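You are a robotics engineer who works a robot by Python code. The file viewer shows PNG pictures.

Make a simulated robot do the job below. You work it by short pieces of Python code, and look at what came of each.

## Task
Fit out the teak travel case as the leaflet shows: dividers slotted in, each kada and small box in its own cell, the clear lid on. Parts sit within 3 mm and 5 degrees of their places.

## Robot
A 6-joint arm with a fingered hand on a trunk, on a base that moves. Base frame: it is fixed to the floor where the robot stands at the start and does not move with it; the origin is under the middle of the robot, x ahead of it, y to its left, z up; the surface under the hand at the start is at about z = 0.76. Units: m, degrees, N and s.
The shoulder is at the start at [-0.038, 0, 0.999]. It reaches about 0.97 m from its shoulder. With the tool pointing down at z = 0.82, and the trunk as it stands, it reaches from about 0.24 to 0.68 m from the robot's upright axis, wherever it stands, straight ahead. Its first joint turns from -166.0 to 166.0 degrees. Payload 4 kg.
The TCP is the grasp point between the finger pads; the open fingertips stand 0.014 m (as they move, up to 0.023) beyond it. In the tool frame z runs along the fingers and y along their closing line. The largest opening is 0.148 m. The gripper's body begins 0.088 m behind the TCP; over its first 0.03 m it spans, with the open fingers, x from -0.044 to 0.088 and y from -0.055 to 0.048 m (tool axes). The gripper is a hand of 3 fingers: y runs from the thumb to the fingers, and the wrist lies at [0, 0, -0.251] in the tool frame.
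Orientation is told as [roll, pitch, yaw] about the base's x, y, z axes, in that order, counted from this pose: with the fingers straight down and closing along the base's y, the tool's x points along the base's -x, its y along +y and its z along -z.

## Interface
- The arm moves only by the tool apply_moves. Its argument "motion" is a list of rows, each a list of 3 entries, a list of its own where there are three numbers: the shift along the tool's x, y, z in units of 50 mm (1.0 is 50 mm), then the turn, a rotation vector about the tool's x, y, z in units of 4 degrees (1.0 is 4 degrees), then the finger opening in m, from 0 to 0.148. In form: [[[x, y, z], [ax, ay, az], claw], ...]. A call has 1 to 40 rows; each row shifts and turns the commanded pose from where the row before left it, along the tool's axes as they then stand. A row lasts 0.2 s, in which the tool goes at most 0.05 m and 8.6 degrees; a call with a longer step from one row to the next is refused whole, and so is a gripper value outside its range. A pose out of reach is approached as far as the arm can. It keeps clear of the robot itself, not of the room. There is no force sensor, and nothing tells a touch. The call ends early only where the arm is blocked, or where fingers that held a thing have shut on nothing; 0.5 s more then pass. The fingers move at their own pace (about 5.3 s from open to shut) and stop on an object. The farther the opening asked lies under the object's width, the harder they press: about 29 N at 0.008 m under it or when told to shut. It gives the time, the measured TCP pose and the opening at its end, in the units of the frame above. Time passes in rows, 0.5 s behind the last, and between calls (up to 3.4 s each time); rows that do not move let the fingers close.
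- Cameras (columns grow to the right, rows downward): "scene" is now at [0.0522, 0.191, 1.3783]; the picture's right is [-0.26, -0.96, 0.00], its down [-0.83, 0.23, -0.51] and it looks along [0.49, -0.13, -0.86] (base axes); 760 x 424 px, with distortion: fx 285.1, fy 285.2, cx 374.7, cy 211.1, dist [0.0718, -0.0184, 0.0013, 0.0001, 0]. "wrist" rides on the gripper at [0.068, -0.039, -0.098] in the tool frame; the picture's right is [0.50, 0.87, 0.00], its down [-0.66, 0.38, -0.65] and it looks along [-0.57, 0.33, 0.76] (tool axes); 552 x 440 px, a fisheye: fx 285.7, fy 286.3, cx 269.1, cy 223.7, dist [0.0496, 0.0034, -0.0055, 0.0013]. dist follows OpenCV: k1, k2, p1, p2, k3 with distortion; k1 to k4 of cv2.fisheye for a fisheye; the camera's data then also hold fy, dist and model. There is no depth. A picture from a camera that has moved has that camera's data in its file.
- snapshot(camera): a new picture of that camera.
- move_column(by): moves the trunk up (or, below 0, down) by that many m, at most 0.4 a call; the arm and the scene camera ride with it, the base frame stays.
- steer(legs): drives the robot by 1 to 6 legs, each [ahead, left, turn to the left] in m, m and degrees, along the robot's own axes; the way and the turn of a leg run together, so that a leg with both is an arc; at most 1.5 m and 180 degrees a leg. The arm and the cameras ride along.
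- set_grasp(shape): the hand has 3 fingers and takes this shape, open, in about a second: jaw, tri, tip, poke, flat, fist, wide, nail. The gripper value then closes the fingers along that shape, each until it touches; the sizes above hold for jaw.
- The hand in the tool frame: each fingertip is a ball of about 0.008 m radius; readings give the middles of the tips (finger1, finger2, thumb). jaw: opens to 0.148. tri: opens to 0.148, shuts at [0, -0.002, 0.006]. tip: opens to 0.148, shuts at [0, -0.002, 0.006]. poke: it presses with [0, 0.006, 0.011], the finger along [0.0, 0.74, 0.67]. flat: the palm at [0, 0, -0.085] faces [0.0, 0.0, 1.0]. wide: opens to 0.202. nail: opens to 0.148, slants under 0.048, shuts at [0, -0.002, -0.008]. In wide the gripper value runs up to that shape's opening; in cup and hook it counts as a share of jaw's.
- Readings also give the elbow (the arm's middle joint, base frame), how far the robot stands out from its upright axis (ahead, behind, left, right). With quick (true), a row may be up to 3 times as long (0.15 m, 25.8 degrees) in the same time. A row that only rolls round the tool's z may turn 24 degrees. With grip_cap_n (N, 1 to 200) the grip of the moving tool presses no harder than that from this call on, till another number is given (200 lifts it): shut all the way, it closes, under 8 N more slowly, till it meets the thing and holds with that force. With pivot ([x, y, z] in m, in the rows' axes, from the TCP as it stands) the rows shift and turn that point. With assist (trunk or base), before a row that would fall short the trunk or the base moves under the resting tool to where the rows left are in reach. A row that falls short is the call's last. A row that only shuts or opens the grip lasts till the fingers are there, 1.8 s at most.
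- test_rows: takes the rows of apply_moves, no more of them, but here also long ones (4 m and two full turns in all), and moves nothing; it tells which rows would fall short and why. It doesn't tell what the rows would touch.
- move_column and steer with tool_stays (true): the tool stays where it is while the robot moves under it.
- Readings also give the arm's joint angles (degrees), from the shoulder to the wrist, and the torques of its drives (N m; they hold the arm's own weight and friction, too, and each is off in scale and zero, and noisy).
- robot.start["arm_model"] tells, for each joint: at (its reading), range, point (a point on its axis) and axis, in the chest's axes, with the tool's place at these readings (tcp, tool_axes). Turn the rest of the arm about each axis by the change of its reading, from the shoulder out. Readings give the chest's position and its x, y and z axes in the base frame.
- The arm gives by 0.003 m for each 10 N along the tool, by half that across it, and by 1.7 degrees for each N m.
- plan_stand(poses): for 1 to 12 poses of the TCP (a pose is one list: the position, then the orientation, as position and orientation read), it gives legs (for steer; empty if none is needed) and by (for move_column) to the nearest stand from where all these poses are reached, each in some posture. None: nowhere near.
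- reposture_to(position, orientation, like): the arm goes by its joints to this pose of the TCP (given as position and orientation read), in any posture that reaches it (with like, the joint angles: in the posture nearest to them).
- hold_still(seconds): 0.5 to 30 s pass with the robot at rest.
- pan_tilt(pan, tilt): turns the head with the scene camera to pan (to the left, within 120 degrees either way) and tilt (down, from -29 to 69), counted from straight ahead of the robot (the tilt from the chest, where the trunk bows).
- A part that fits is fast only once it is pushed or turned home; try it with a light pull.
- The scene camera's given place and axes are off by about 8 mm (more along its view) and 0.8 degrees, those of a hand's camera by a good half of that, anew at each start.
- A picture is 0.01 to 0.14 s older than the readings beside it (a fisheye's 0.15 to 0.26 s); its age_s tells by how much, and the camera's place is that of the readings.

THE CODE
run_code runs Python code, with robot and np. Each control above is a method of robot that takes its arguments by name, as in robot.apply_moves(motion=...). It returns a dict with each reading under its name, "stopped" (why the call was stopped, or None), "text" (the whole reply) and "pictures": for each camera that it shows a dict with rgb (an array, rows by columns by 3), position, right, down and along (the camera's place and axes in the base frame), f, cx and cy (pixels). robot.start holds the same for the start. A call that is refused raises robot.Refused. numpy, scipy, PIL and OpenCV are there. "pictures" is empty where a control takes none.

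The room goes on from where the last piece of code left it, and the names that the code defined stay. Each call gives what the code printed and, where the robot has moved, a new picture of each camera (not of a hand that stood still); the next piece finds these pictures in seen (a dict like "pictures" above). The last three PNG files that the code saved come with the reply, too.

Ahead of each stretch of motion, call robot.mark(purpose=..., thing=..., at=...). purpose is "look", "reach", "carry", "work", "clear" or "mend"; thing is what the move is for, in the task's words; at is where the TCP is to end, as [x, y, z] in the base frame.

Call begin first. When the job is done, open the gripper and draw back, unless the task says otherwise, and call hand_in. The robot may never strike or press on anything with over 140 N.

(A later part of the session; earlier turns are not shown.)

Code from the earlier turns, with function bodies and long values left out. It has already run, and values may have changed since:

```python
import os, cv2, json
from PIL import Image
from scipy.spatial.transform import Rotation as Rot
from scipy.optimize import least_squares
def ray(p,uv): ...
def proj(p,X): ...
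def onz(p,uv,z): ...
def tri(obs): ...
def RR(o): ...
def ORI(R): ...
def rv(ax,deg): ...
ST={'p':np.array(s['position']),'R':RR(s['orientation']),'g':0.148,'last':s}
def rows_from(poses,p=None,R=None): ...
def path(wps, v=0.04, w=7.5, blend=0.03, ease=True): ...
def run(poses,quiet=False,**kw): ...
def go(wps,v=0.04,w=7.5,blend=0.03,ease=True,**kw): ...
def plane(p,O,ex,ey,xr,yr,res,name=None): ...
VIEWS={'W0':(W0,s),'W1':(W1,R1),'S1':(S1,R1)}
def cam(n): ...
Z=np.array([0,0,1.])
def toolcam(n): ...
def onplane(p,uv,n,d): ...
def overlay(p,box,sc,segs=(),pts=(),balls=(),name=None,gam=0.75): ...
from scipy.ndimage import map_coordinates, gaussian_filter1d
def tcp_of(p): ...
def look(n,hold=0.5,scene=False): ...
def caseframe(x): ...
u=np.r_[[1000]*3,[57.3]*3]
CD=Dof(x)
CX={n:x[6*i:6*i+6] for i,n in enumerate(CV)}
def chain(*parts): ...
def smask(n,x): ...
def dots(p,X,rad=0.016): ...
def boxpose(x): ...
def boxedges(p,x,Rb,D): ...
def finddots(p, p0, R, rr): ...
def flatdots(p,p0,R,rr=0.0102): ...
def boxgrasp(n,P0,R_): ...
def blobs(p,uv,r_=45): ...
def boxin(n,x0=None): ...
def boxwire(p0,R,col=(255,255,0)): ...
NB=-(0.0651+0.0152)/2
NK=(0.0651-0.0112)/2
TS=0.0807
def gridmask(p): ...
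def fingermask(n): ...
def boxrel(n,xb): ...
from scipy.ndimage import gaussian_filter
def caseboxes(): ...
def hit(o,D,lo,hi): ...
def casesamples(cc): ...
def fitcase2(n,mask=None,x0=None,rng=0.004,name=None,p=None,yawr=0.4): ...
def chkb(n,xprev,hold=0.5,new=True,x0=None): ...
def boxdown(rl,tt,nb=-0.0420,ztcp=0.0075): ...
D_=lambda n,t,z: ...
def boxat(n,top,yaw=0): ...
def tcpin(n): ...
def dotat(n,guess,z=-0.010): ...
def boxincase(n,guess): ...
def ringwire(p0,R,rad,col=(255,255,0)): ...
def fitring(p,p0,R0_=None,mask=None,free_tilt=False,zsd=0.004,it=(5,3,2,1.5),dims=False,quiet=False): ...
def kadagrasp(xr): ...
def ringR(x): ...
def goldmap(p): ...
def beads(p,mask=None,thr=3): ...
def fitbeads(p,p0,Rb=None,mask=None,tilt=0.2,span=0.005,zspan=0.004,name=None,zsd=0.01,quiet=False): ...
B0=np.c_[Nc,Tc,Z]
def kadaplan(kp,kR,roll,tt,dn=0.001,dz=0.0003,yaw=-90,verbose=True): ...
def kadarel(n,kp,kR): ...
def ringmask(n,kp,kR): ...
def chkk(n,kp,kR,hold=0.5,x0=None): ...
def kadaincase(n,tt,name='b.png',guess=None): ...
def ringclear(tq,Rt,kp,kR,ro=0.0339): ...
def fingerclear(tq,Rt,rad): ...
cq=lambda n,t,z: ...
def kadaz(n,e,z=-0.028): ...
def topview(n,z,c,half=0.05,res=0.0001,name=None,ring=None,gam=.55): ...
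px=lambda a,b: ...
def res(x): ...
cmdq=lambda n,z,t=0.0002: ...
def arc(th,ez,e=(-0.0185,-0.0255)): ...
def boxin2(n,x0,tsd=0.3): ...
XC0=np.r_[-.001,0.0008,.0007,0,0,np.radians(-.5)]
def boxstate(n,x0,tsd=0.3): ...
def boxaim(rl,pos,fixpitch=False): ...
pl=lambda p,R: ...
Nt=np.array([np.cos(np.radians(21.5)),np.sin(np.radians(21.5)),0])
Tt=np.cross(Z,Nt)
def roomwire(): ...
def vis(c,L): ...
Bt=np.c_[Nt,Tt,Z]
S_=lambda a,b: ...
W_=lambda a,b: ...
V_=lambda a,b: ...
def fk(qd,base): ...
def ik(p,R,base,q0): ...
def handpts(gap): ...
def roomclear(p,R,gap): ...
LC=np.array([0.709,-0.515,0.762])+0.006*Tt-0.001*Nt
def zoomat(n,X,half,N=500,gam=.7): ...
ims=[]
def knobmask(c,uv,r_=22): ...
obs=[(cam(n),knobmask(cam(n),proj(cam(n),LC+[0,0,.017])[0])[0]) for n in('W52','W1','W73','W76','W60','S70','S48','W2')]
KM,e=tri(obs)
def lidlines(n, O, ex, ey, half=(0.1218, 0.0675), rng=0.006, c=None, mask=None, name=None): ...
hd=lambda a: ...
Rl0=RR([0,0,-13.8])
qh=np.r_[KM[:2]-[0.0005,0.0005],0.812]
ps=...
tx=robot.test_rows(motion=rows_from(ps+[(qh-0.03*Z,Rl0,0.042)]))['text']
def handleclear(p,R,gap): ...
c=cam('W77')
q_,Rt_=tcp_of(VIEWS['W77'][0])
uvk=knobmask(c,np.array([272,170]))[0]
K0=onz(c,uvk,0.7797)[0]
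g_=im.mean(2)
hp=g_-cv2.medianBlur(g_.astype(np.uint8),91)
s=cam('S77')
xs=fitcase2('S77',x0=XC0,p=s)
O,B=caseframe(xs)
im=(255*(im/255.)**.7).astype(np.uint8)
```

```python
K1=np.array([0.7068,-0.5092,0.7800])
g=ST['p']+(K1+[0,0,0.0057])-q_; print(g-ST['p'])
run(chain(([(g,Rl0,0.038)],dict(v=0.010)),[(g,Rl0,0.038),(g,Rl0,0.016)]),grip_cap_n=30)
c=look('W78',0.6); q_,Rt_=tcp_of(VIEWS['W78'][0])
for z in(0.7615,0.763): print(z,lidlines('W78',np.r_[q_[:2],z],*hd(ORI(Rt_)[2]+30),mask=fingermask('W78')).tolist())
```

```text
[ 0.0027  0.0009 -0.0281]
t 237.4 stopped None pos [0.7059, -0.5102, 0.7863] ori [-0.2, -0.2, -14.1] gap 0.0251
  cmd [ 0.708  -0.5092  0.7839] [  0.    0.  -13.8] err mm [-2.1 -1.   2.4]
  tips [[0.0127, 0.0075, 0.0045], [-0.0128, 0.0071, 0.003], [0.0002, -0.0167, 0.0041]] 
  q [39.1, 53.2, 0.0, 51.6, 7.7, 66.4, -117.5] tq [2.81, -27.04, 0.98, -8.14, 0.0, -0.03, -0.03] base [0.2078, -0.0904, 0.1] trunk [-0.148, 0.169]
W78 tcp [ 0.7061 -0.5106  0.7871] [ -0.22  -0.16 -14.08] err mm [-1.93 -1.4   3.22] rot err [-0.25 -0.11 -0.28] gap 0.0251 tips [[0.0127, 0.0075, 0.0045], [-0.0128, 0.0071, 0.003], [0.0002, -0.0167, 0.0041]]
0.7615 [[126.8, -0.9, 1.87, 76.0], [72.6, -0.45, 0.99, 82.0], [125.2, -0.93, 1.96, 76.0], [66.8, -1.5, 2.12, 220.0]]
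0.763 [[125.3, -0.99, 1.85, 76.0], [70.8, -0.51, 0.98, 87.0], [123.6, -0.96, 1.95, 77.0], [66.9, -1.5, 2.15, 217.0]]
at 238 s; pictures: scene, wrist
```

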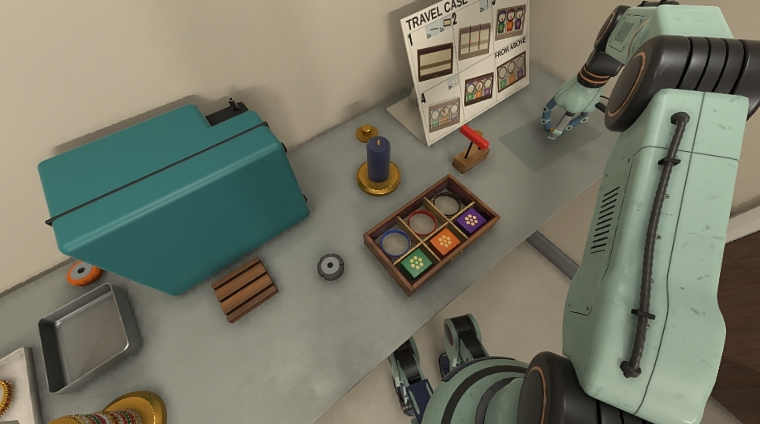

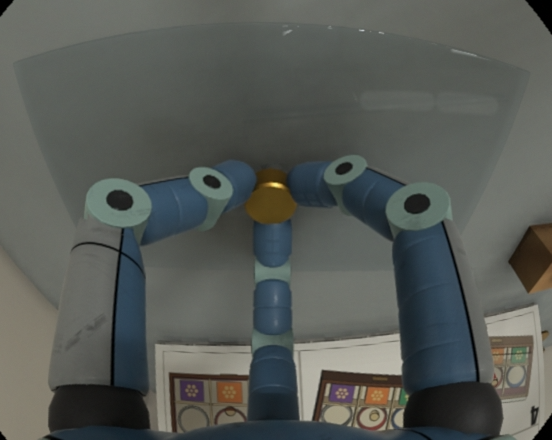

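```python
LD=dict(a=0.1223,b=0.0682,th=0.005)
RLT=np.c_[[-.5,-.866,0],[-.866,.5,0],[0,0,-1]]; RLT/=np.linalg.norm(RLT,axis=0)   # lid axes (right, away, up) in the tool frame
print(np.linalg.det(RLT))
lidpose=lambda x:(RLT@np.array(x[:3]),RLT@Rot.from_rotvec(x[3:6]).as_matrix())
def lidwire(x,col=(255,255,0),zs=(-.5,.5)):
    O,R_=lidpose(x); K=[(1,1),(-1,1),(-1,-1),(1,-1)]; F=lambda a,b,c:O+R_@[a*LD['a'],b*LD['b'],c*LD['th']]
    return [(F(*K[i],z),F(*K[(i+1)%4],z),col) for i in range(4) for z in zs]
def fitlid(n,x0,rngs=(0.005,0.002,0.0012),mask=None,sd0=(.01,.01,.01,.1,.1,.1),name=None,nearsign=1):
    c=toolcam(n); g_=np.log(c['rgb'].astype(float).mean(2)+5); M=fingermask(n) if mask is None else fingermask(n)|mask; x=np.array(x0,float)
    S=[]
    for k,(d,al,h,L) in enumerate((([1,0],[0,1],LD['a'],LD['b']),([0,1],[-1,0],LD['b'],LD['a']),([-1,0],[0,-1],LD['a'],LD['b']),([0,-1],[1,0],LD['b'],LD['a']))):
        for s_ in np.arange(-L+.009,L-.008,.008): S.append((k,np.r_[d,0]*h+np.r_[al,0]*s_,np.r_[d,0.],np.r_[al,0.]))
    for rng in rngs:
        O,R_=lidpose(x); E=[]; ov=np.arange(-rng-.004,rng+.00405,.0001); sv=np.arange(-.004,.0041,.0005)
        for k,X,d,al in S:
            uv=proj(c,O+(X+ov[:,None,None]*d+sv[None,:,None]*al).reshape(-1,3)@R_.T)
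            if (uv<3).any() or (uv>[548,436]).any() or M[uv[:,1].round().astype(int),uv[:,0].round().astype(int)].any(): continue
            pr=map_coordinates(g_,[uv[:,1],uv[:,0]],order=1).reshape(len(ov),-1).mean(1); sg=(15,17,15,5)[k]; Hs=gaussian_filter1d(pr-pr.mean(),sg,order=2,mode='nearest')[40:-40]*sg**2*(nearsign if k==3 else 1); i=Hs.argmax()
            if 0<i<len(Hs)-1 and Hs[i]>0.008: E.append((k,X,al,ray(c,proj(c,O+R_@(X+d*ov[40+i])))[0]))
        def f_(x):
            O,R_=lidpose(x); r=[]
            for k,X,al,dr in E: nn=np.cross(O+R_@X-c['position'],R_@al); r.append(dr@nn/np.linalg.norm(nn)*c['f'])
            return np.array(r)
        o=least_squares(lambda x:np.r_[f_(x)/.3,(x-x0)/sd0],x,x_scale=1e-3,loss='soft_l1'); x=o.x
    ks=np.array([e[0] for e in E]); r=f_(x)
    print('lid in hand',n,(x*u).round(2),(np.sqrt(np.diag(np.linalg.pinv(o.jac.T@o.jac)))*u).round(2),['%d:%.2f'%((ks==k).sum(),np.median(np.abs(r[ks==k])) if (ks==k).any() else 0) for k in range(4)])
    if name: overlay(c,(0,0,552,330),3,lidwire(x),name=name,gam=.6)
    return x
x77=fitlid('W77',np.r_[0,0.002,-0.051,0,0,0.003]); xl=fitlid('W78',np.r_[0.0008,0.001,-0.0215,0,0,np.radians(-1.2)],name='a.png')
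def knobfit(n,x,name=None):
    c=toolcam(n); O,R_=lidpose(x); uv=knobmask(c,proj(c,O+R_[:,2]*.017)[0])[0]; K=onplane(c,uv,R_[:,2],(O+R_[:,2]*.017)@R_[:,2])[0]; print('knob in lid',(R_.T@(K-O)*1000).round(2))
    return overlay(c,(225,140,320,240),8,ringwire(O+R_[:,2]*.0225,R_,.011)+ringwire(O+R_[:,2]*.0115,R_,.011))
Image.fromarray(np.hstack([knobfit('W77',x77),knobfit('W78',xl)])).save('b.png')
```

```text
1.0000000000000002
lid in hand W77 [ -0.46   2.81 -51.94  -0.1    0.24   0.13] [0.39 0.04 0.09 0.11 0.22 0.03] ['8:0.05', '9:0.22', '7:0.07', '29:0.13']
lid in hand W78 [  0.2   -0.04 -22.73   0.03   0.1   -0.84] [0.73 0.04 0.09 0.15 0.33 0.03] ['10:0.11', '5:0.02', '9:0.08', '28:0.14']
knob in lid [ 0.13  0.87 17.  ]
knob in lid [ 0.33  0.71 17.  ]
at 238 s; pictures: a.png, b.png
```

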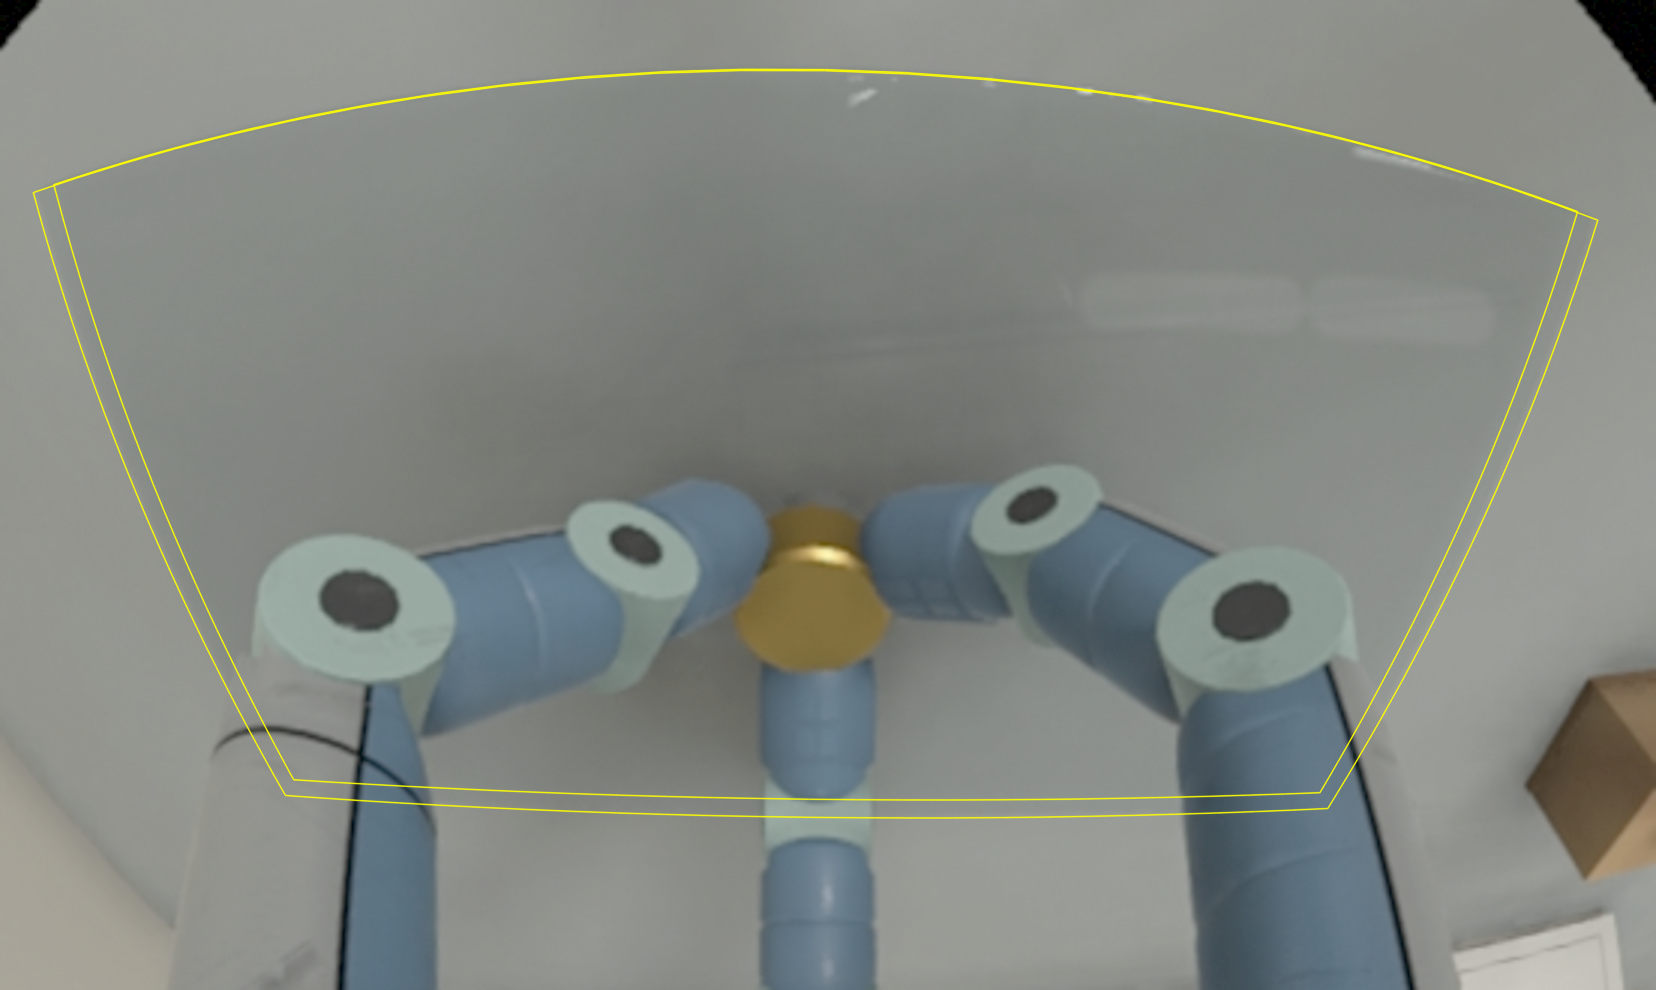

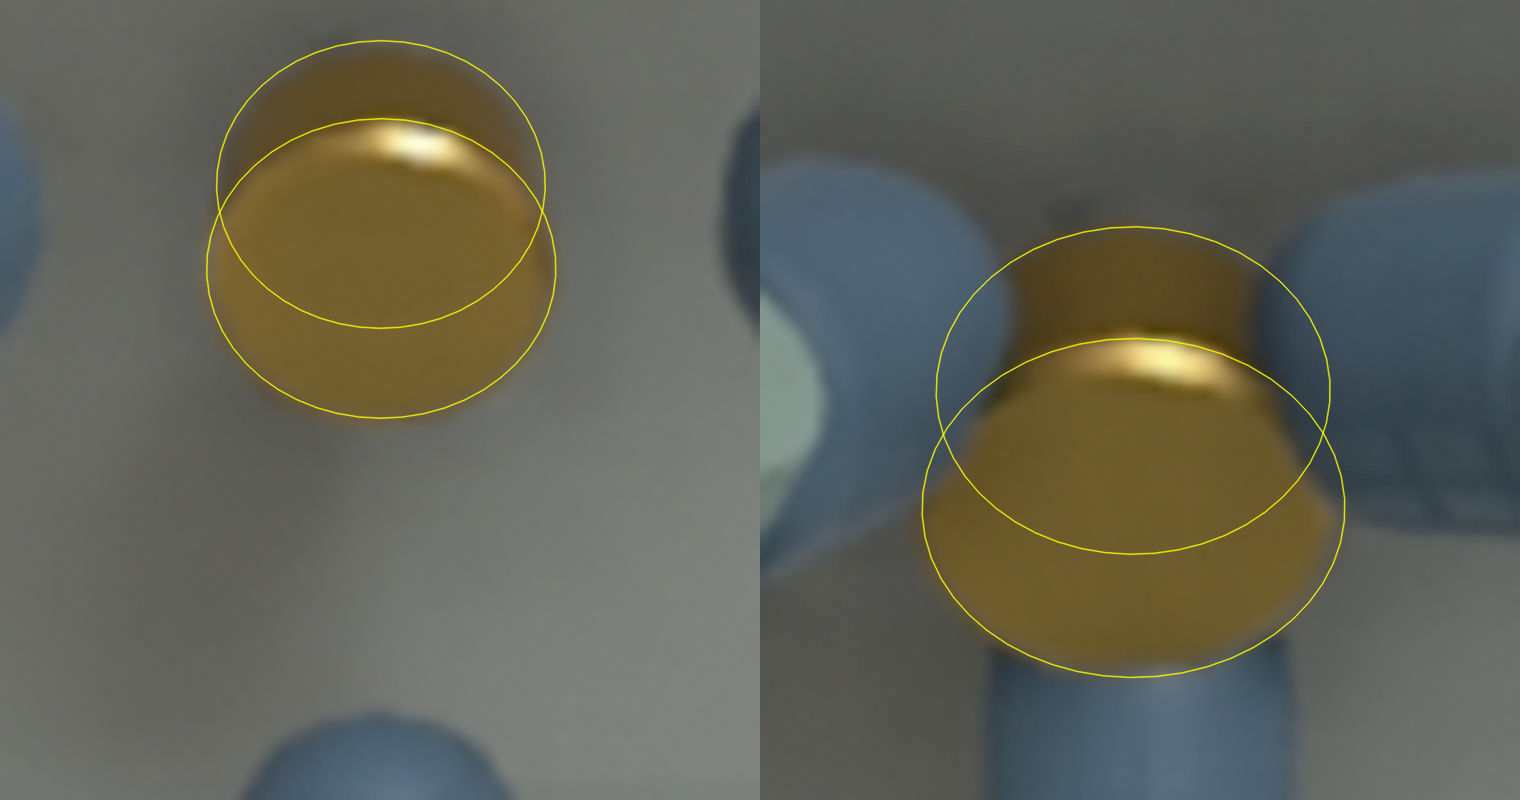

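```python
XC0=np.r_[-.0009,0.0,.0004,0,0,np.radians(-.58)]; O,B=caseframe(XC0); Rl1=RR([0,0,-6.13])
qc=O+0.0315*Z-np.array([0.0003,0.0009,0.0009]); g=ST['p']
ps=chain([(g+[0,0,0.004],Rl0,0.016)],([(g+0.05*Z-0.005*Nt,Rl0,0.016),(Bt@[0.405,-0.66,0.915],RR([0,0,-12]),0.016),(Bt@[0.405,-0.33,0.915],RR([0,0,-7]),0.016),(qc+[0,0,0.03],Rl1,0.016),(qc,Rl1,0.016)],dict(v=0.03,blend=0.03)))
def lidclear(p,R):
    A=np.linspace([0.6439,-0.2596,0.866],[0.7135,-0.2279,0.8669],10); A=np.r_[A,np.linspace([0.677,-0.243,0.79],[0.677,-0.243,0.86],6)]; Ol,R_=lidpose(xl); Y=(A-p-R@Ol)@(R@R_)
    return (np.linalg.norm(np.maximum(np.abs(Y)-[LD['a'],LD['b'],.003],0),axis=1).min()-0.011)*1000
print(np.round([lidclear(k[0],k[1]) for k in ps]))
tx=robot.test_rows(motion=rows_from(ps+[(qc-0.015*Z,Rl1,0.016)]))['text']; print(tx,len(ps))
if tx.startswith('every') and min(lidclear(k[0],k[1]) for k in ps)>15:
    robot.mark(purpose='carry',thing='clear lid',at=list(map(float,qc-0.0126*Z)))
    run(ps); c=look('W79',1.0,scene=True)
    overlay(toolcam('W79'),(0,0,552,330),3,name='a.png',gam=.6); overlay(toolcam('W79'),(0,0,552,330),3,lidwire(xl),name='b.png',gam=.6)
```

```text
[133. 132. 131. 122. 102.  85.  69.  53.  33.  22.  24.  26.  27.  28.  28.  28.  28.  27.  28.  36.  53.  73.  76.  76.]
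every row is in reach
fingertips at the last pose, as now bent (base frame): [[0.501, -0.078, 0.821], [0.527, -0.082, 0.822], [0.511, -0.104, 0.821]] 24
t 243.1 stopped None pos [0.5128, -0.0874, 0.8401] ori [0.0, 0.0, -6.3] gap 0.025
  cmd [ 0.5132 -0.0874  0.839 ] [ 0.    0.   -6.13] err mm [-0.4  0.   1.1]
  tips [[0.0122, 0.0069, 0.004], [-0.0128, 0.0071, 0.003], [0.0002, -0.0167, 0.0041]] 
  q [-0.5, 1.2, 0.0, 133.5, -0.4, 34.1, -82.9] tq [-0.01, -12.31, 0.97, -5.38, 0.15, -0.13, -0.12] base [0.2078, -0.0904, 0.1] trunk [-0.148, 0.169]
W79 tcp [ 0.513  -0.0864  0.8405] [-0.18  0.16 -6.41] err mm [-0.24  1.02  1.53] rot err [-0.16  0.18 -0.28] gap 0.025 tips [[0.0122, 0.0069, 0.004], [-0.0128, 0.0071, 0.003], [0.0002, -0.0167, 0.0041]]
at 244 s; pictures: scene, wrist, a.png, b.png
```

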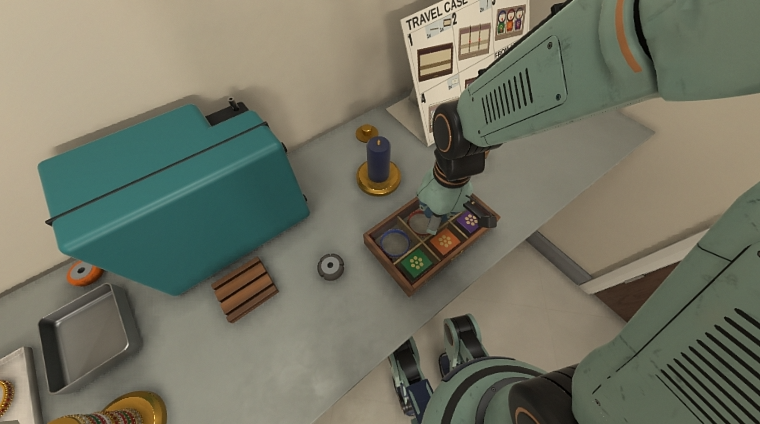

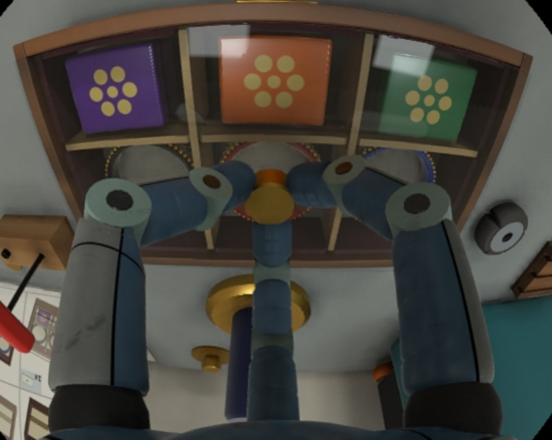

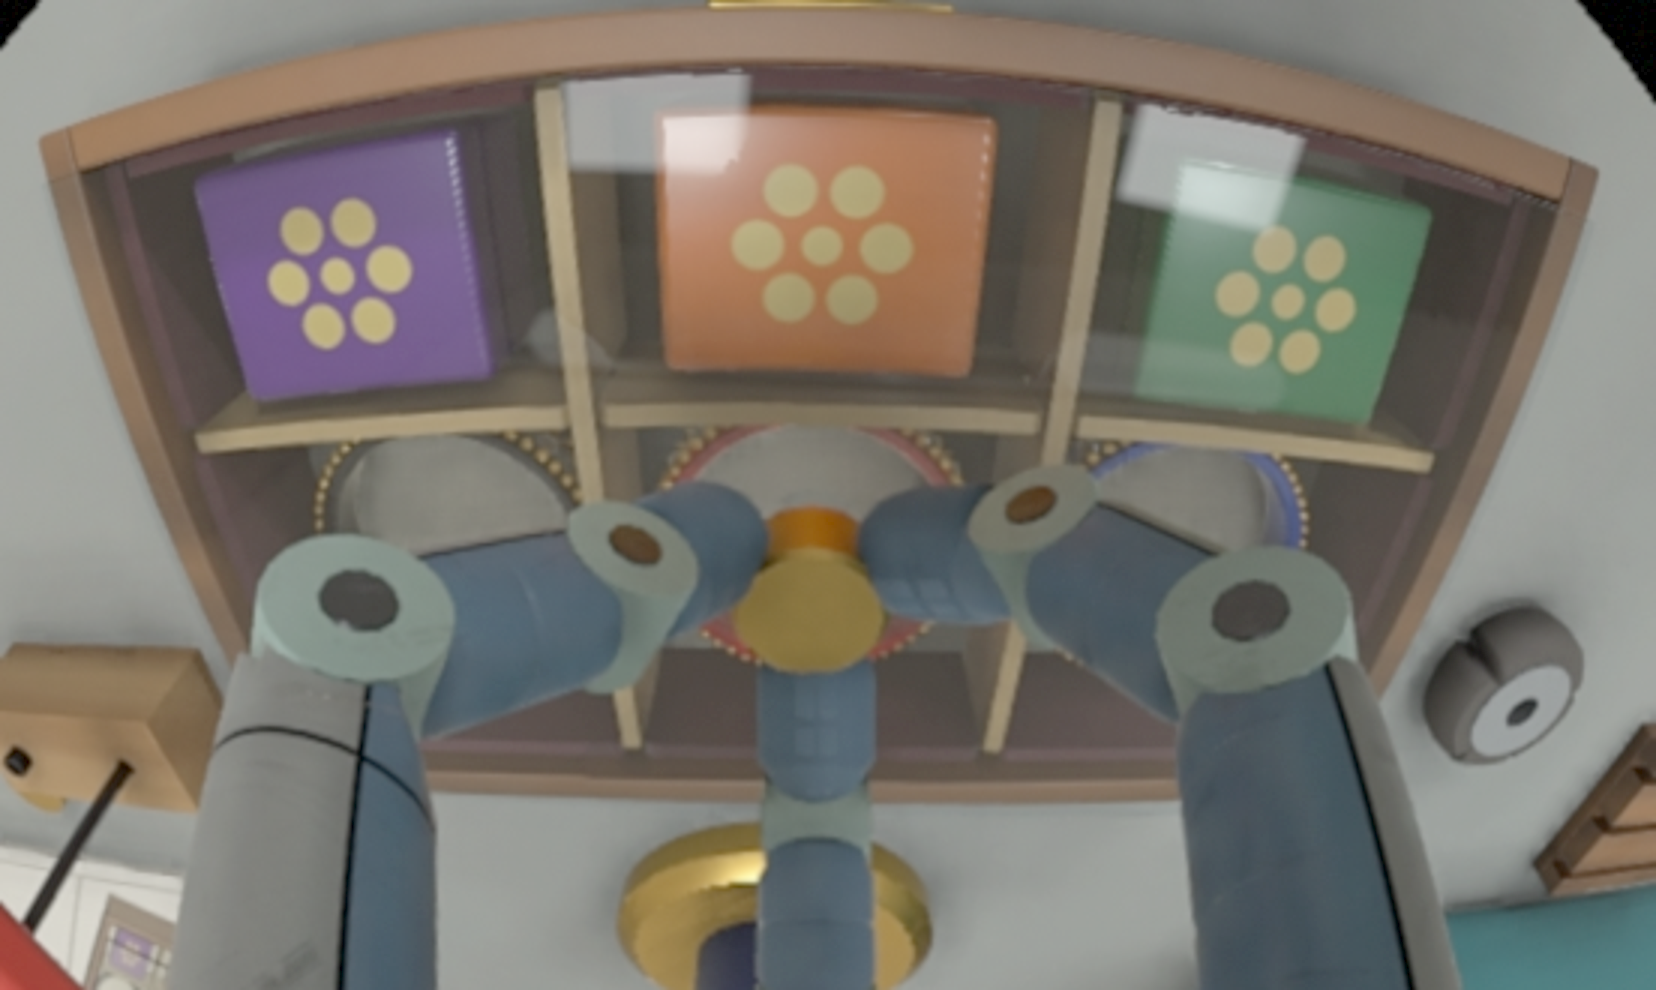

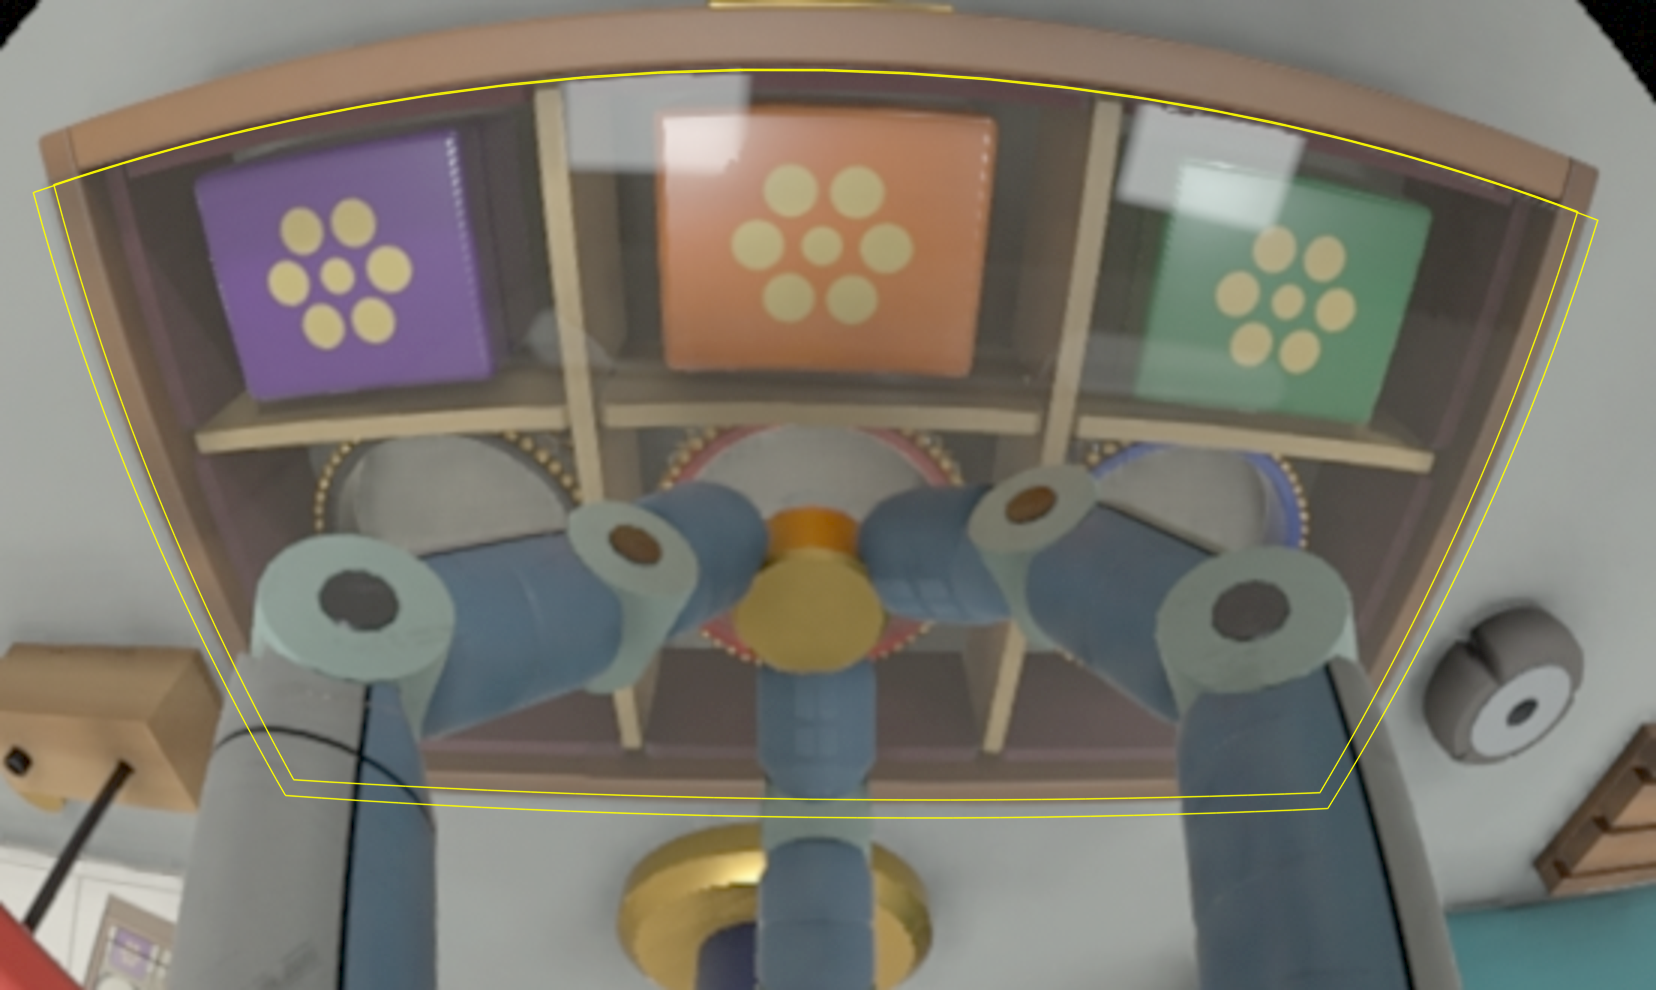

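```python
def lidrel(n,x):
    q_,Rt_=tcp_of(VIEWS[n][0]); O,B=caseframe(CX[n]); Ol,R_=lidpose(x); P=B.T@(q_+Rt_@Ol-O); M=B.T@Rt_@R_@np.array([[0,-1,0],[1,0,0],[0,0,1.]]); w=Rot.from_matrix(M).as_rotvec()
    print('lid mid in case',(P*1000).round(2),'turn',np.degrees(w).round(2),'tcp',(B.T@(q_-O)*1000).round(2)); return P,w
fitcase2('W79',fingermask('W79'),x0=XC0); P,w=lidrel('W79',xl)
def corners(n,z,name,gain=1.6):
    O,B=caseframe(CX[n]); ims=[]
    for cn,ct in((-0.062,0.118),(-0.062,0.02),(-0.062,-0.118),(-0.01,0.118),(0.068,0.045),(-0.01,-0.118)):
        im=plane(cam(n),O+B@[cn,ct,z],-B[:,1],B[:,0],(-.02,.02),(-.02,.02),0.00008)[:500,:500]; im=np.clip(255*(im*gain/255.)**.8,0,255).astype(np.uint8)
        for a,b,col in((LD['a'],LD['b'],(255,255,0)),(CD['L']-CD['w'],CD['W']-CD['w'],(0,255,0))):
            X=int(round(250-(np.sign(ct)*a-ct)/.00008)); Y=int(round(250-(np.sign(cn)*b-cn)/.00008))
            for k in range(0,500,100): cv2.line(im,(X,k),(X,k+15),col,1); cv2.line(im,(k,Y),(k+15,Y),col,1)
        ims.append(im)
    Image.fromarray(np.vstack([np.hstack(ims[:3]),np.hstack(ims[3:])])).save(name)
corners('W79',P[2]+.0025,'a.png'); corners('W79',0,'b.png')
for t,nn in((TS,-0.038),(0,-0.0408),(-TS-.001,-0.0405)):
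    try: boxincase('W79',(nn,t-0.0005,-0.010))
    except Exception as ex: print('x')
```

```text
case W79 [-1.26  1.07  0.71 -0.07  0.18 -0.65] [0.03 0.04 0.05 0.03 0.06 0.02] pts 349 med res 0.17
lid mid in case [-0.24 -0.99  9.09] turn [0.09 0.02 0.04] tcp [-0.18 -0.78 31.82]
W79 box at [-38.59  79.49 -10.  ] by scale [-38.32  80.16 -11.12] yaw -0.07 dots 7
W79 box at [-40.79  -0.52 -10.  ] by scale [-40.55  -0.5  -11.03] yaw -0.55 dots 7
W79 box at [-40.43 -82.13 -10.  ] by scale [-40.19 -82.74 -11.04] yaw 0.23 dots 7
at 244 s; pictures: a.png, b.png
```

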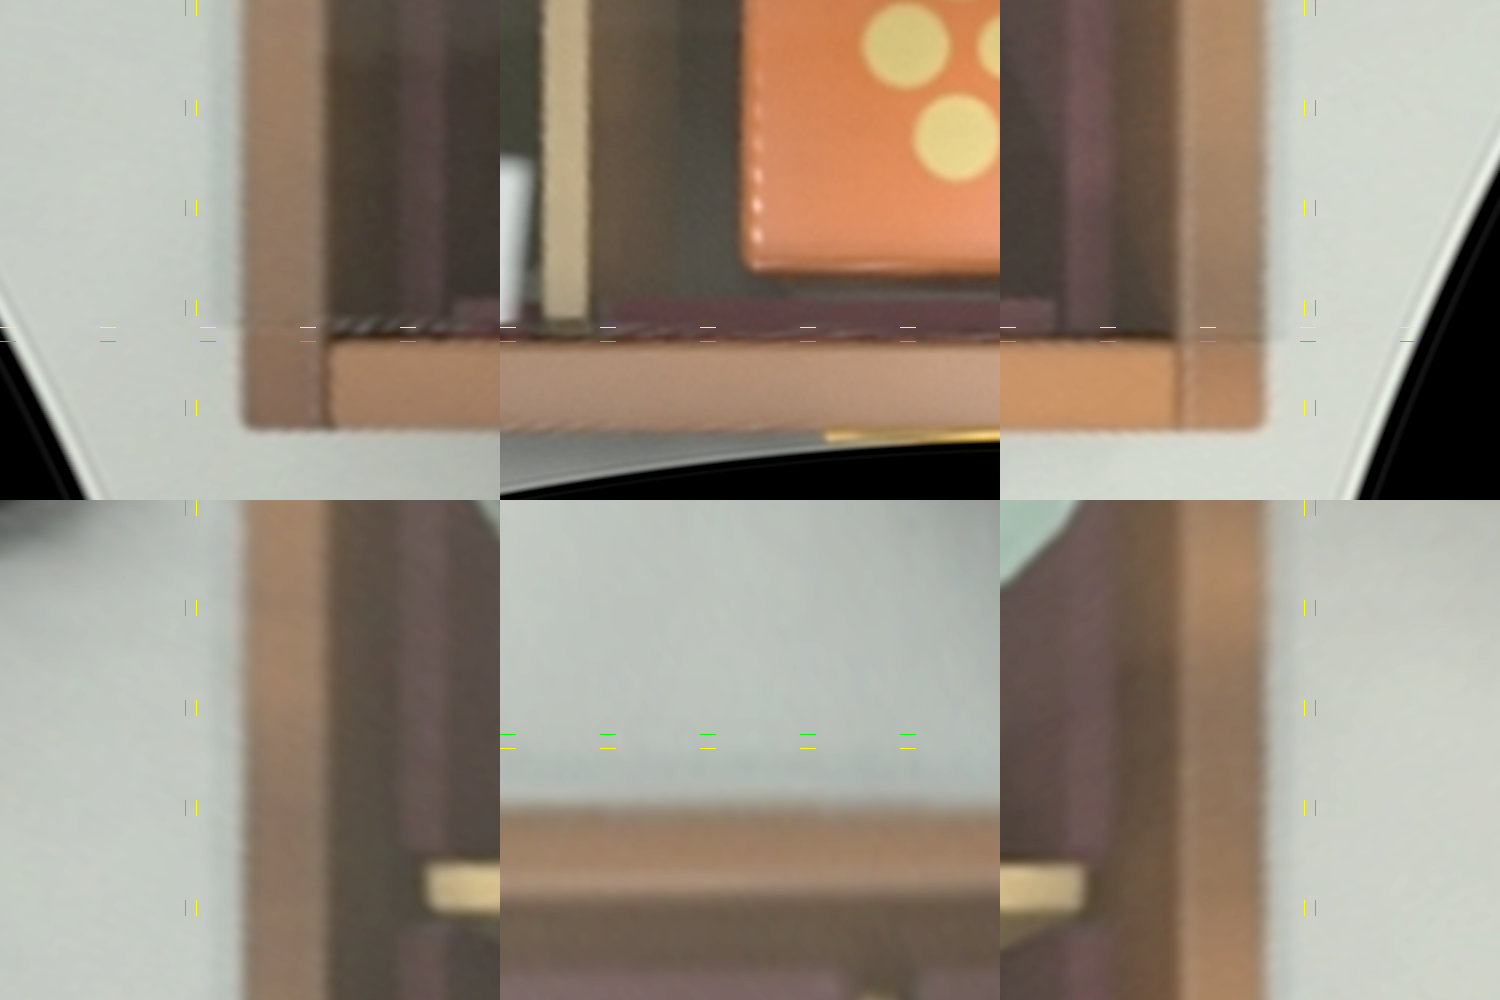

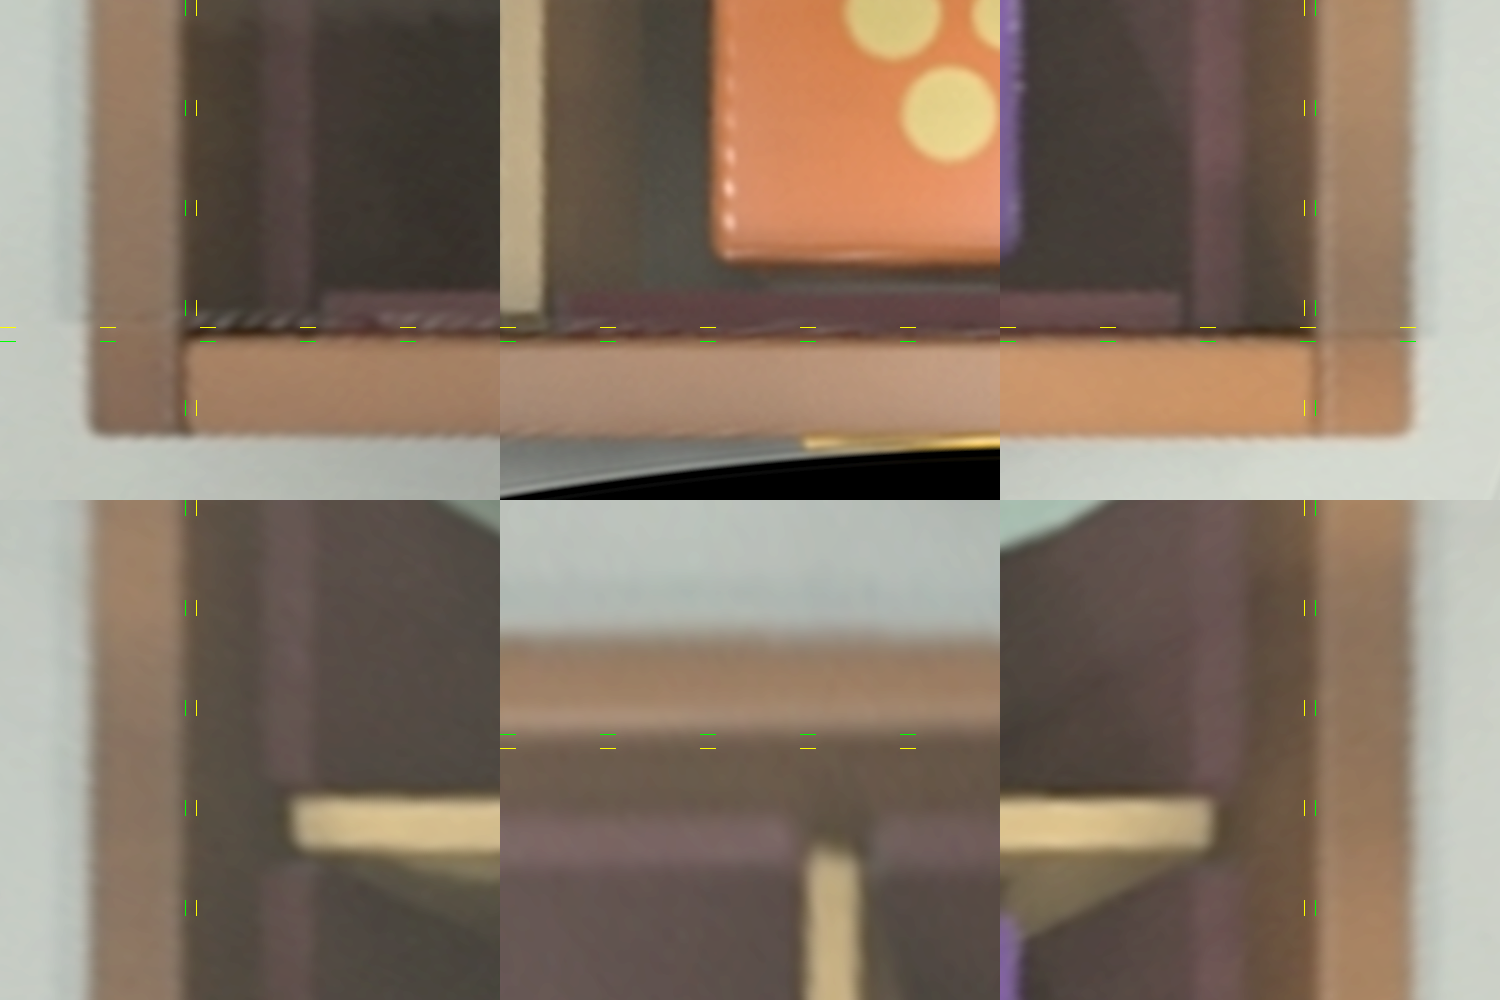

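```python
def profile(n,z,axis,rng,other):
    O,B=caseframe(CX[n]); c=cam(n); a=np.arange(rng[0],rng[1],.0001); b=np.arange(other[0],other[1],.0002); A_,B_=np.meshgrid(a,b,indexing='ij'); X=np.stack([A_,B_,0*A_+z] if axis==0 else [B_,A_,0*A_+z],-1).reshape(-1,3)
    uv=proj(c,O+X@B.T); return a,np.stack([map_coordinates(c['rgb'][...,k].astype(float),[uv[:,1],uv[:,0]],order=3).reshape(A_.shape).mean(1) for k in range(3)],1)
def plots(L,name):
    im=np.full((330*((len(L)+2)//3),1500,3),255,np.uint8)
    for i,(nm,(a,v)) in enumerate(L):
        x0,y0=500*(i%3)+10,330*(i//3)+25; X=x0+(a-a[0])/(a[-1]-a[0])*470
        for m in range(int(np.ceil(a[0]*1000)),int(np.floor(a[-1]*1000))+1):
            xx=int(np.interp(m/1000,a,X)); cv2.line(im,(xx,y0),(xx,y0+270),(215,215,215),1); cv2.putText(im,str(m),(xx-14,y0+288),0,.38,(0,0,0),1)
        for k,col in((0,(220,0,0)),(1,(0,160,0)),(2,(0,0,220))):
            y=v[:,k]; cv2.polylines(im,[np.c_[X,y0+270-(y-y.min())/np.ptp(y)*270].astype(np.int32)],False,col,1,cv2.LINE_AA)
        cv2.putText(im,nm+' range %.0f'%np.ptp(v[:,0]),(x0,y0-8),0,.5,(0,0,0),1)
    Image.fromarray(im).save(name)
def lidplots(n,zt,name='a.png'):
    plots([('left end',profile(n,zt,1,(.1190,.127),(-.06,-.01))),('right end',profile(n,zt,1,(-.127,-.1195),(-.06,-.01))),('far',profile(n,zt,0,(.0645,.074),(.02,.06))),
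    ('near L over wall',profile(n,zt,0,(-.073,-.064),(.113,.117))),('near R over wall',profile(n,zt,0,(-.073,-.064),(-.118,-.114))),('far R',profile(n,zt,0,(.0645,.074),(-.06,-.02))),
    ('rim near L',profile(n,0,0,(-.073,-.064),(.10,.12))),('rim near R',profile(n,0,0,(-.073,-.064),(-.12,-.10))),('rim far',profile(n,0,0,(.064,.075),(.02,.06))),
    ('rim left',profile(n,0,1,(.119,.128),(-.06,-.02))),('rim right',profile(n,0,1,(-.128,-.119),(-.06,-.02)))],name)
lidplots('W79',P[2]+.0025)
```

```text
at 244 s; pictures: a.png
```

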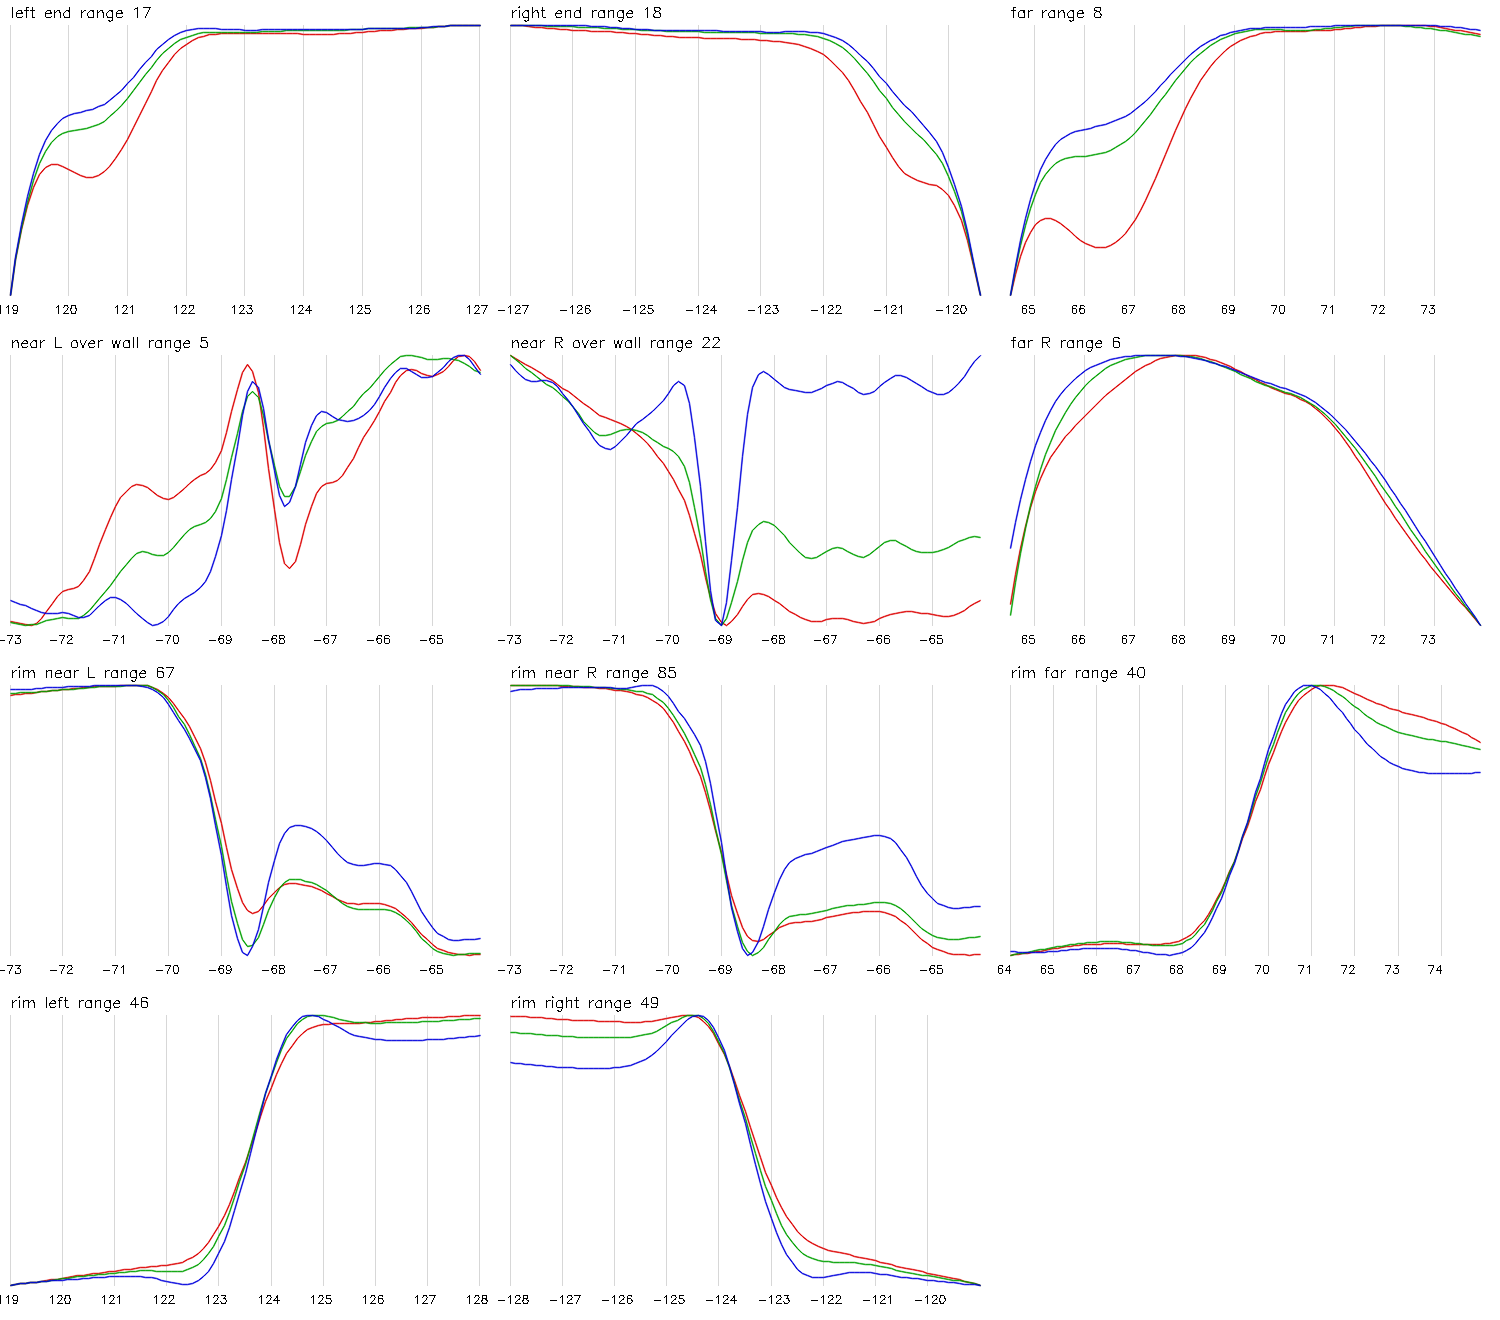

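```python
def knobview(n,z,name=None):
    O,B=caseframe(CX[n]); im=plane(cam(n),O+B@[0,0,z],-B[:,1],B[:,0],(-.018,.018),(-.018,.018),0.00005)[:720,:720]; im=(255*(im/255.)**.6).astype(np.uint8); cv2.circle(im,(360,360),220,(255,0,255),1,cv2.LINE_AA); cv2.drawMarker(im,(360,360),(255,0,255),cv2.MARKER_CROSS,30,1)
    if name: Image.fromarray(im).save(name)
    a=im.astype(float); gm=gaussian_filter((a[...,0]-a[...,2]),5); E=[]
    for th in np.radians(np.r_[-15:195:5]):
        r_=np.arange(170,275); v=map_coordinates(gm,[360-r_*np.sin(th),360+r_*np.cos(th)],order=1); i=np.gradient(v).argmin(); E.append([r_[i]*np.sin(th)*.05,-r_[i]*np.cos(th)*.05])
    E=np.array(E); o=least_squares(lambda z:(np.linalg.norm(E-z[:2],axis=1)-z[2])/.1,[0,0,11],loss='cauchy'); print('knob top n,t,r',o.x.round(2)); return im
knobview('W79',P[2]+.022,'a.png');
```

```text
knob top n,t,r [ 0.02 -0.08 10.7 ]
at 244 s; pictures: a.png
```

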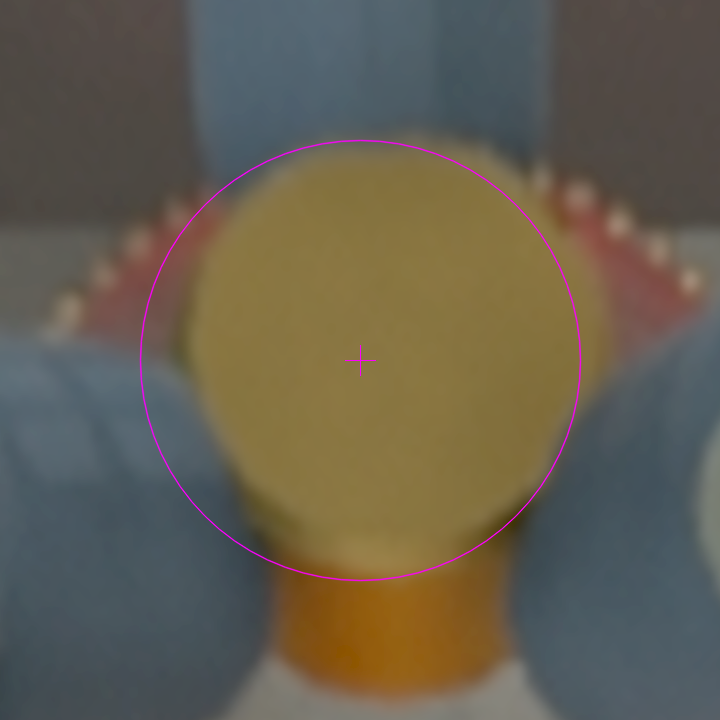

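```python
def lidmove(dp,dw,P,tq):
    Bc=B0@rv(Z,-.6); D=Rot.from_rotvec(np.radians(dw)).as_matrix(); tn=P+np.array(dp)+D@(tq-P); return ST['p']+Bc@(tn-tq), Bc@D@Bc.T@ST['R']
q,R=lidmove([0.00045,0.0016,-0.0045],[-0.65,0,0.30],P,tcpin('W79')); print(q-ST['p'],ORI(R))
go([(q,R,0.016)],v=0.0025,w=0.5)
look('W80',0.7); fitcase2('W80',fingermask('W80'),x0=XC0); P,w=lidrel('W80',xl)
knobview('W80',P[2]+.022,'b.png'); corners('W80',P[2]+.0025,'c.png')
zt=P[2]+.0025
plots([('left end',profile('W80',zt,1,(.1190,.127),(-.06,-.01))),('right end',profile('W80',zt,1,(-.127,-.119),(-.06,-.01))),('far',profile('W80',zt,0,(.062,.072),(.02,.06))),
 ('near L over wall',profile('W80',zt,0,(-.073,-.064),(.1175,.1205))),('near R over wall',profile('W80',zt,0,(-.073,-.064),(-.1205,-.1175))),('rim near L',profile('W80',0,0,(-.073,-.064),(.10,.12))),('rim near R',profile('W80',0,0,(-.073,-.064),(-.12,-.10)))],'a.png')
```

```text
[-0.0003  0.0019 -0.0045] [-0.5699 -0.3125 -5.8284]
t 245.3 stopped None pos [0.5121, -0.0852, 0.8369] ori [-0.7, -0.3, -6.3] gap 0.025
  cmd [ 0.5129 -0.0855  0.8345] [-0.5699 -0.3125 -5.8284] err mm [-0.8  0.3  2.4]
  tips [[0.0122, 0.0069, 0.004], [-0.0128, 0.0071, 0.003], [0.0002, -0.0167, 0.0041]] 
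  q [-1.2, 1.6, 0.0, 134.1, -1.8, 32.7, -81.0] tq [-0.72, -11.3, 0.97, -5.4, 0.01, -0.17, -0.07] base [0.2078, -0.0904, 0.1] trunk [-0.148, 0.169]
W80 tcp [ 0.5114 -0.0846  0.8356] [-0.66 -0.39 -6.3 ] err mm [-1.45  0.95  1.16] rot err [-0.1  -0.07 -0.48] gap 0.025 tips [[0.0122, 0.0069, 0.004], [-0.0128, 0.0071, 0.003], [0.0002, -0.0167, 0.0041]]
case W80 [-1.94  1.78  0.8  -0.09 -0.01 -0.57] [0.03 0.04 0.04 0.03 0.05 0.02] pts 347 med res 0.17
lid mid in case [-0.12  0.3   4.13] turn [-0.59 -0.04  0.06] tcp [-0.08  0.77 26.86]
knob top n,t,r [ 0.1  -0.01 10.69]
at 246 s; pictures: scene, wrist, b.png, c.png, a.png
```

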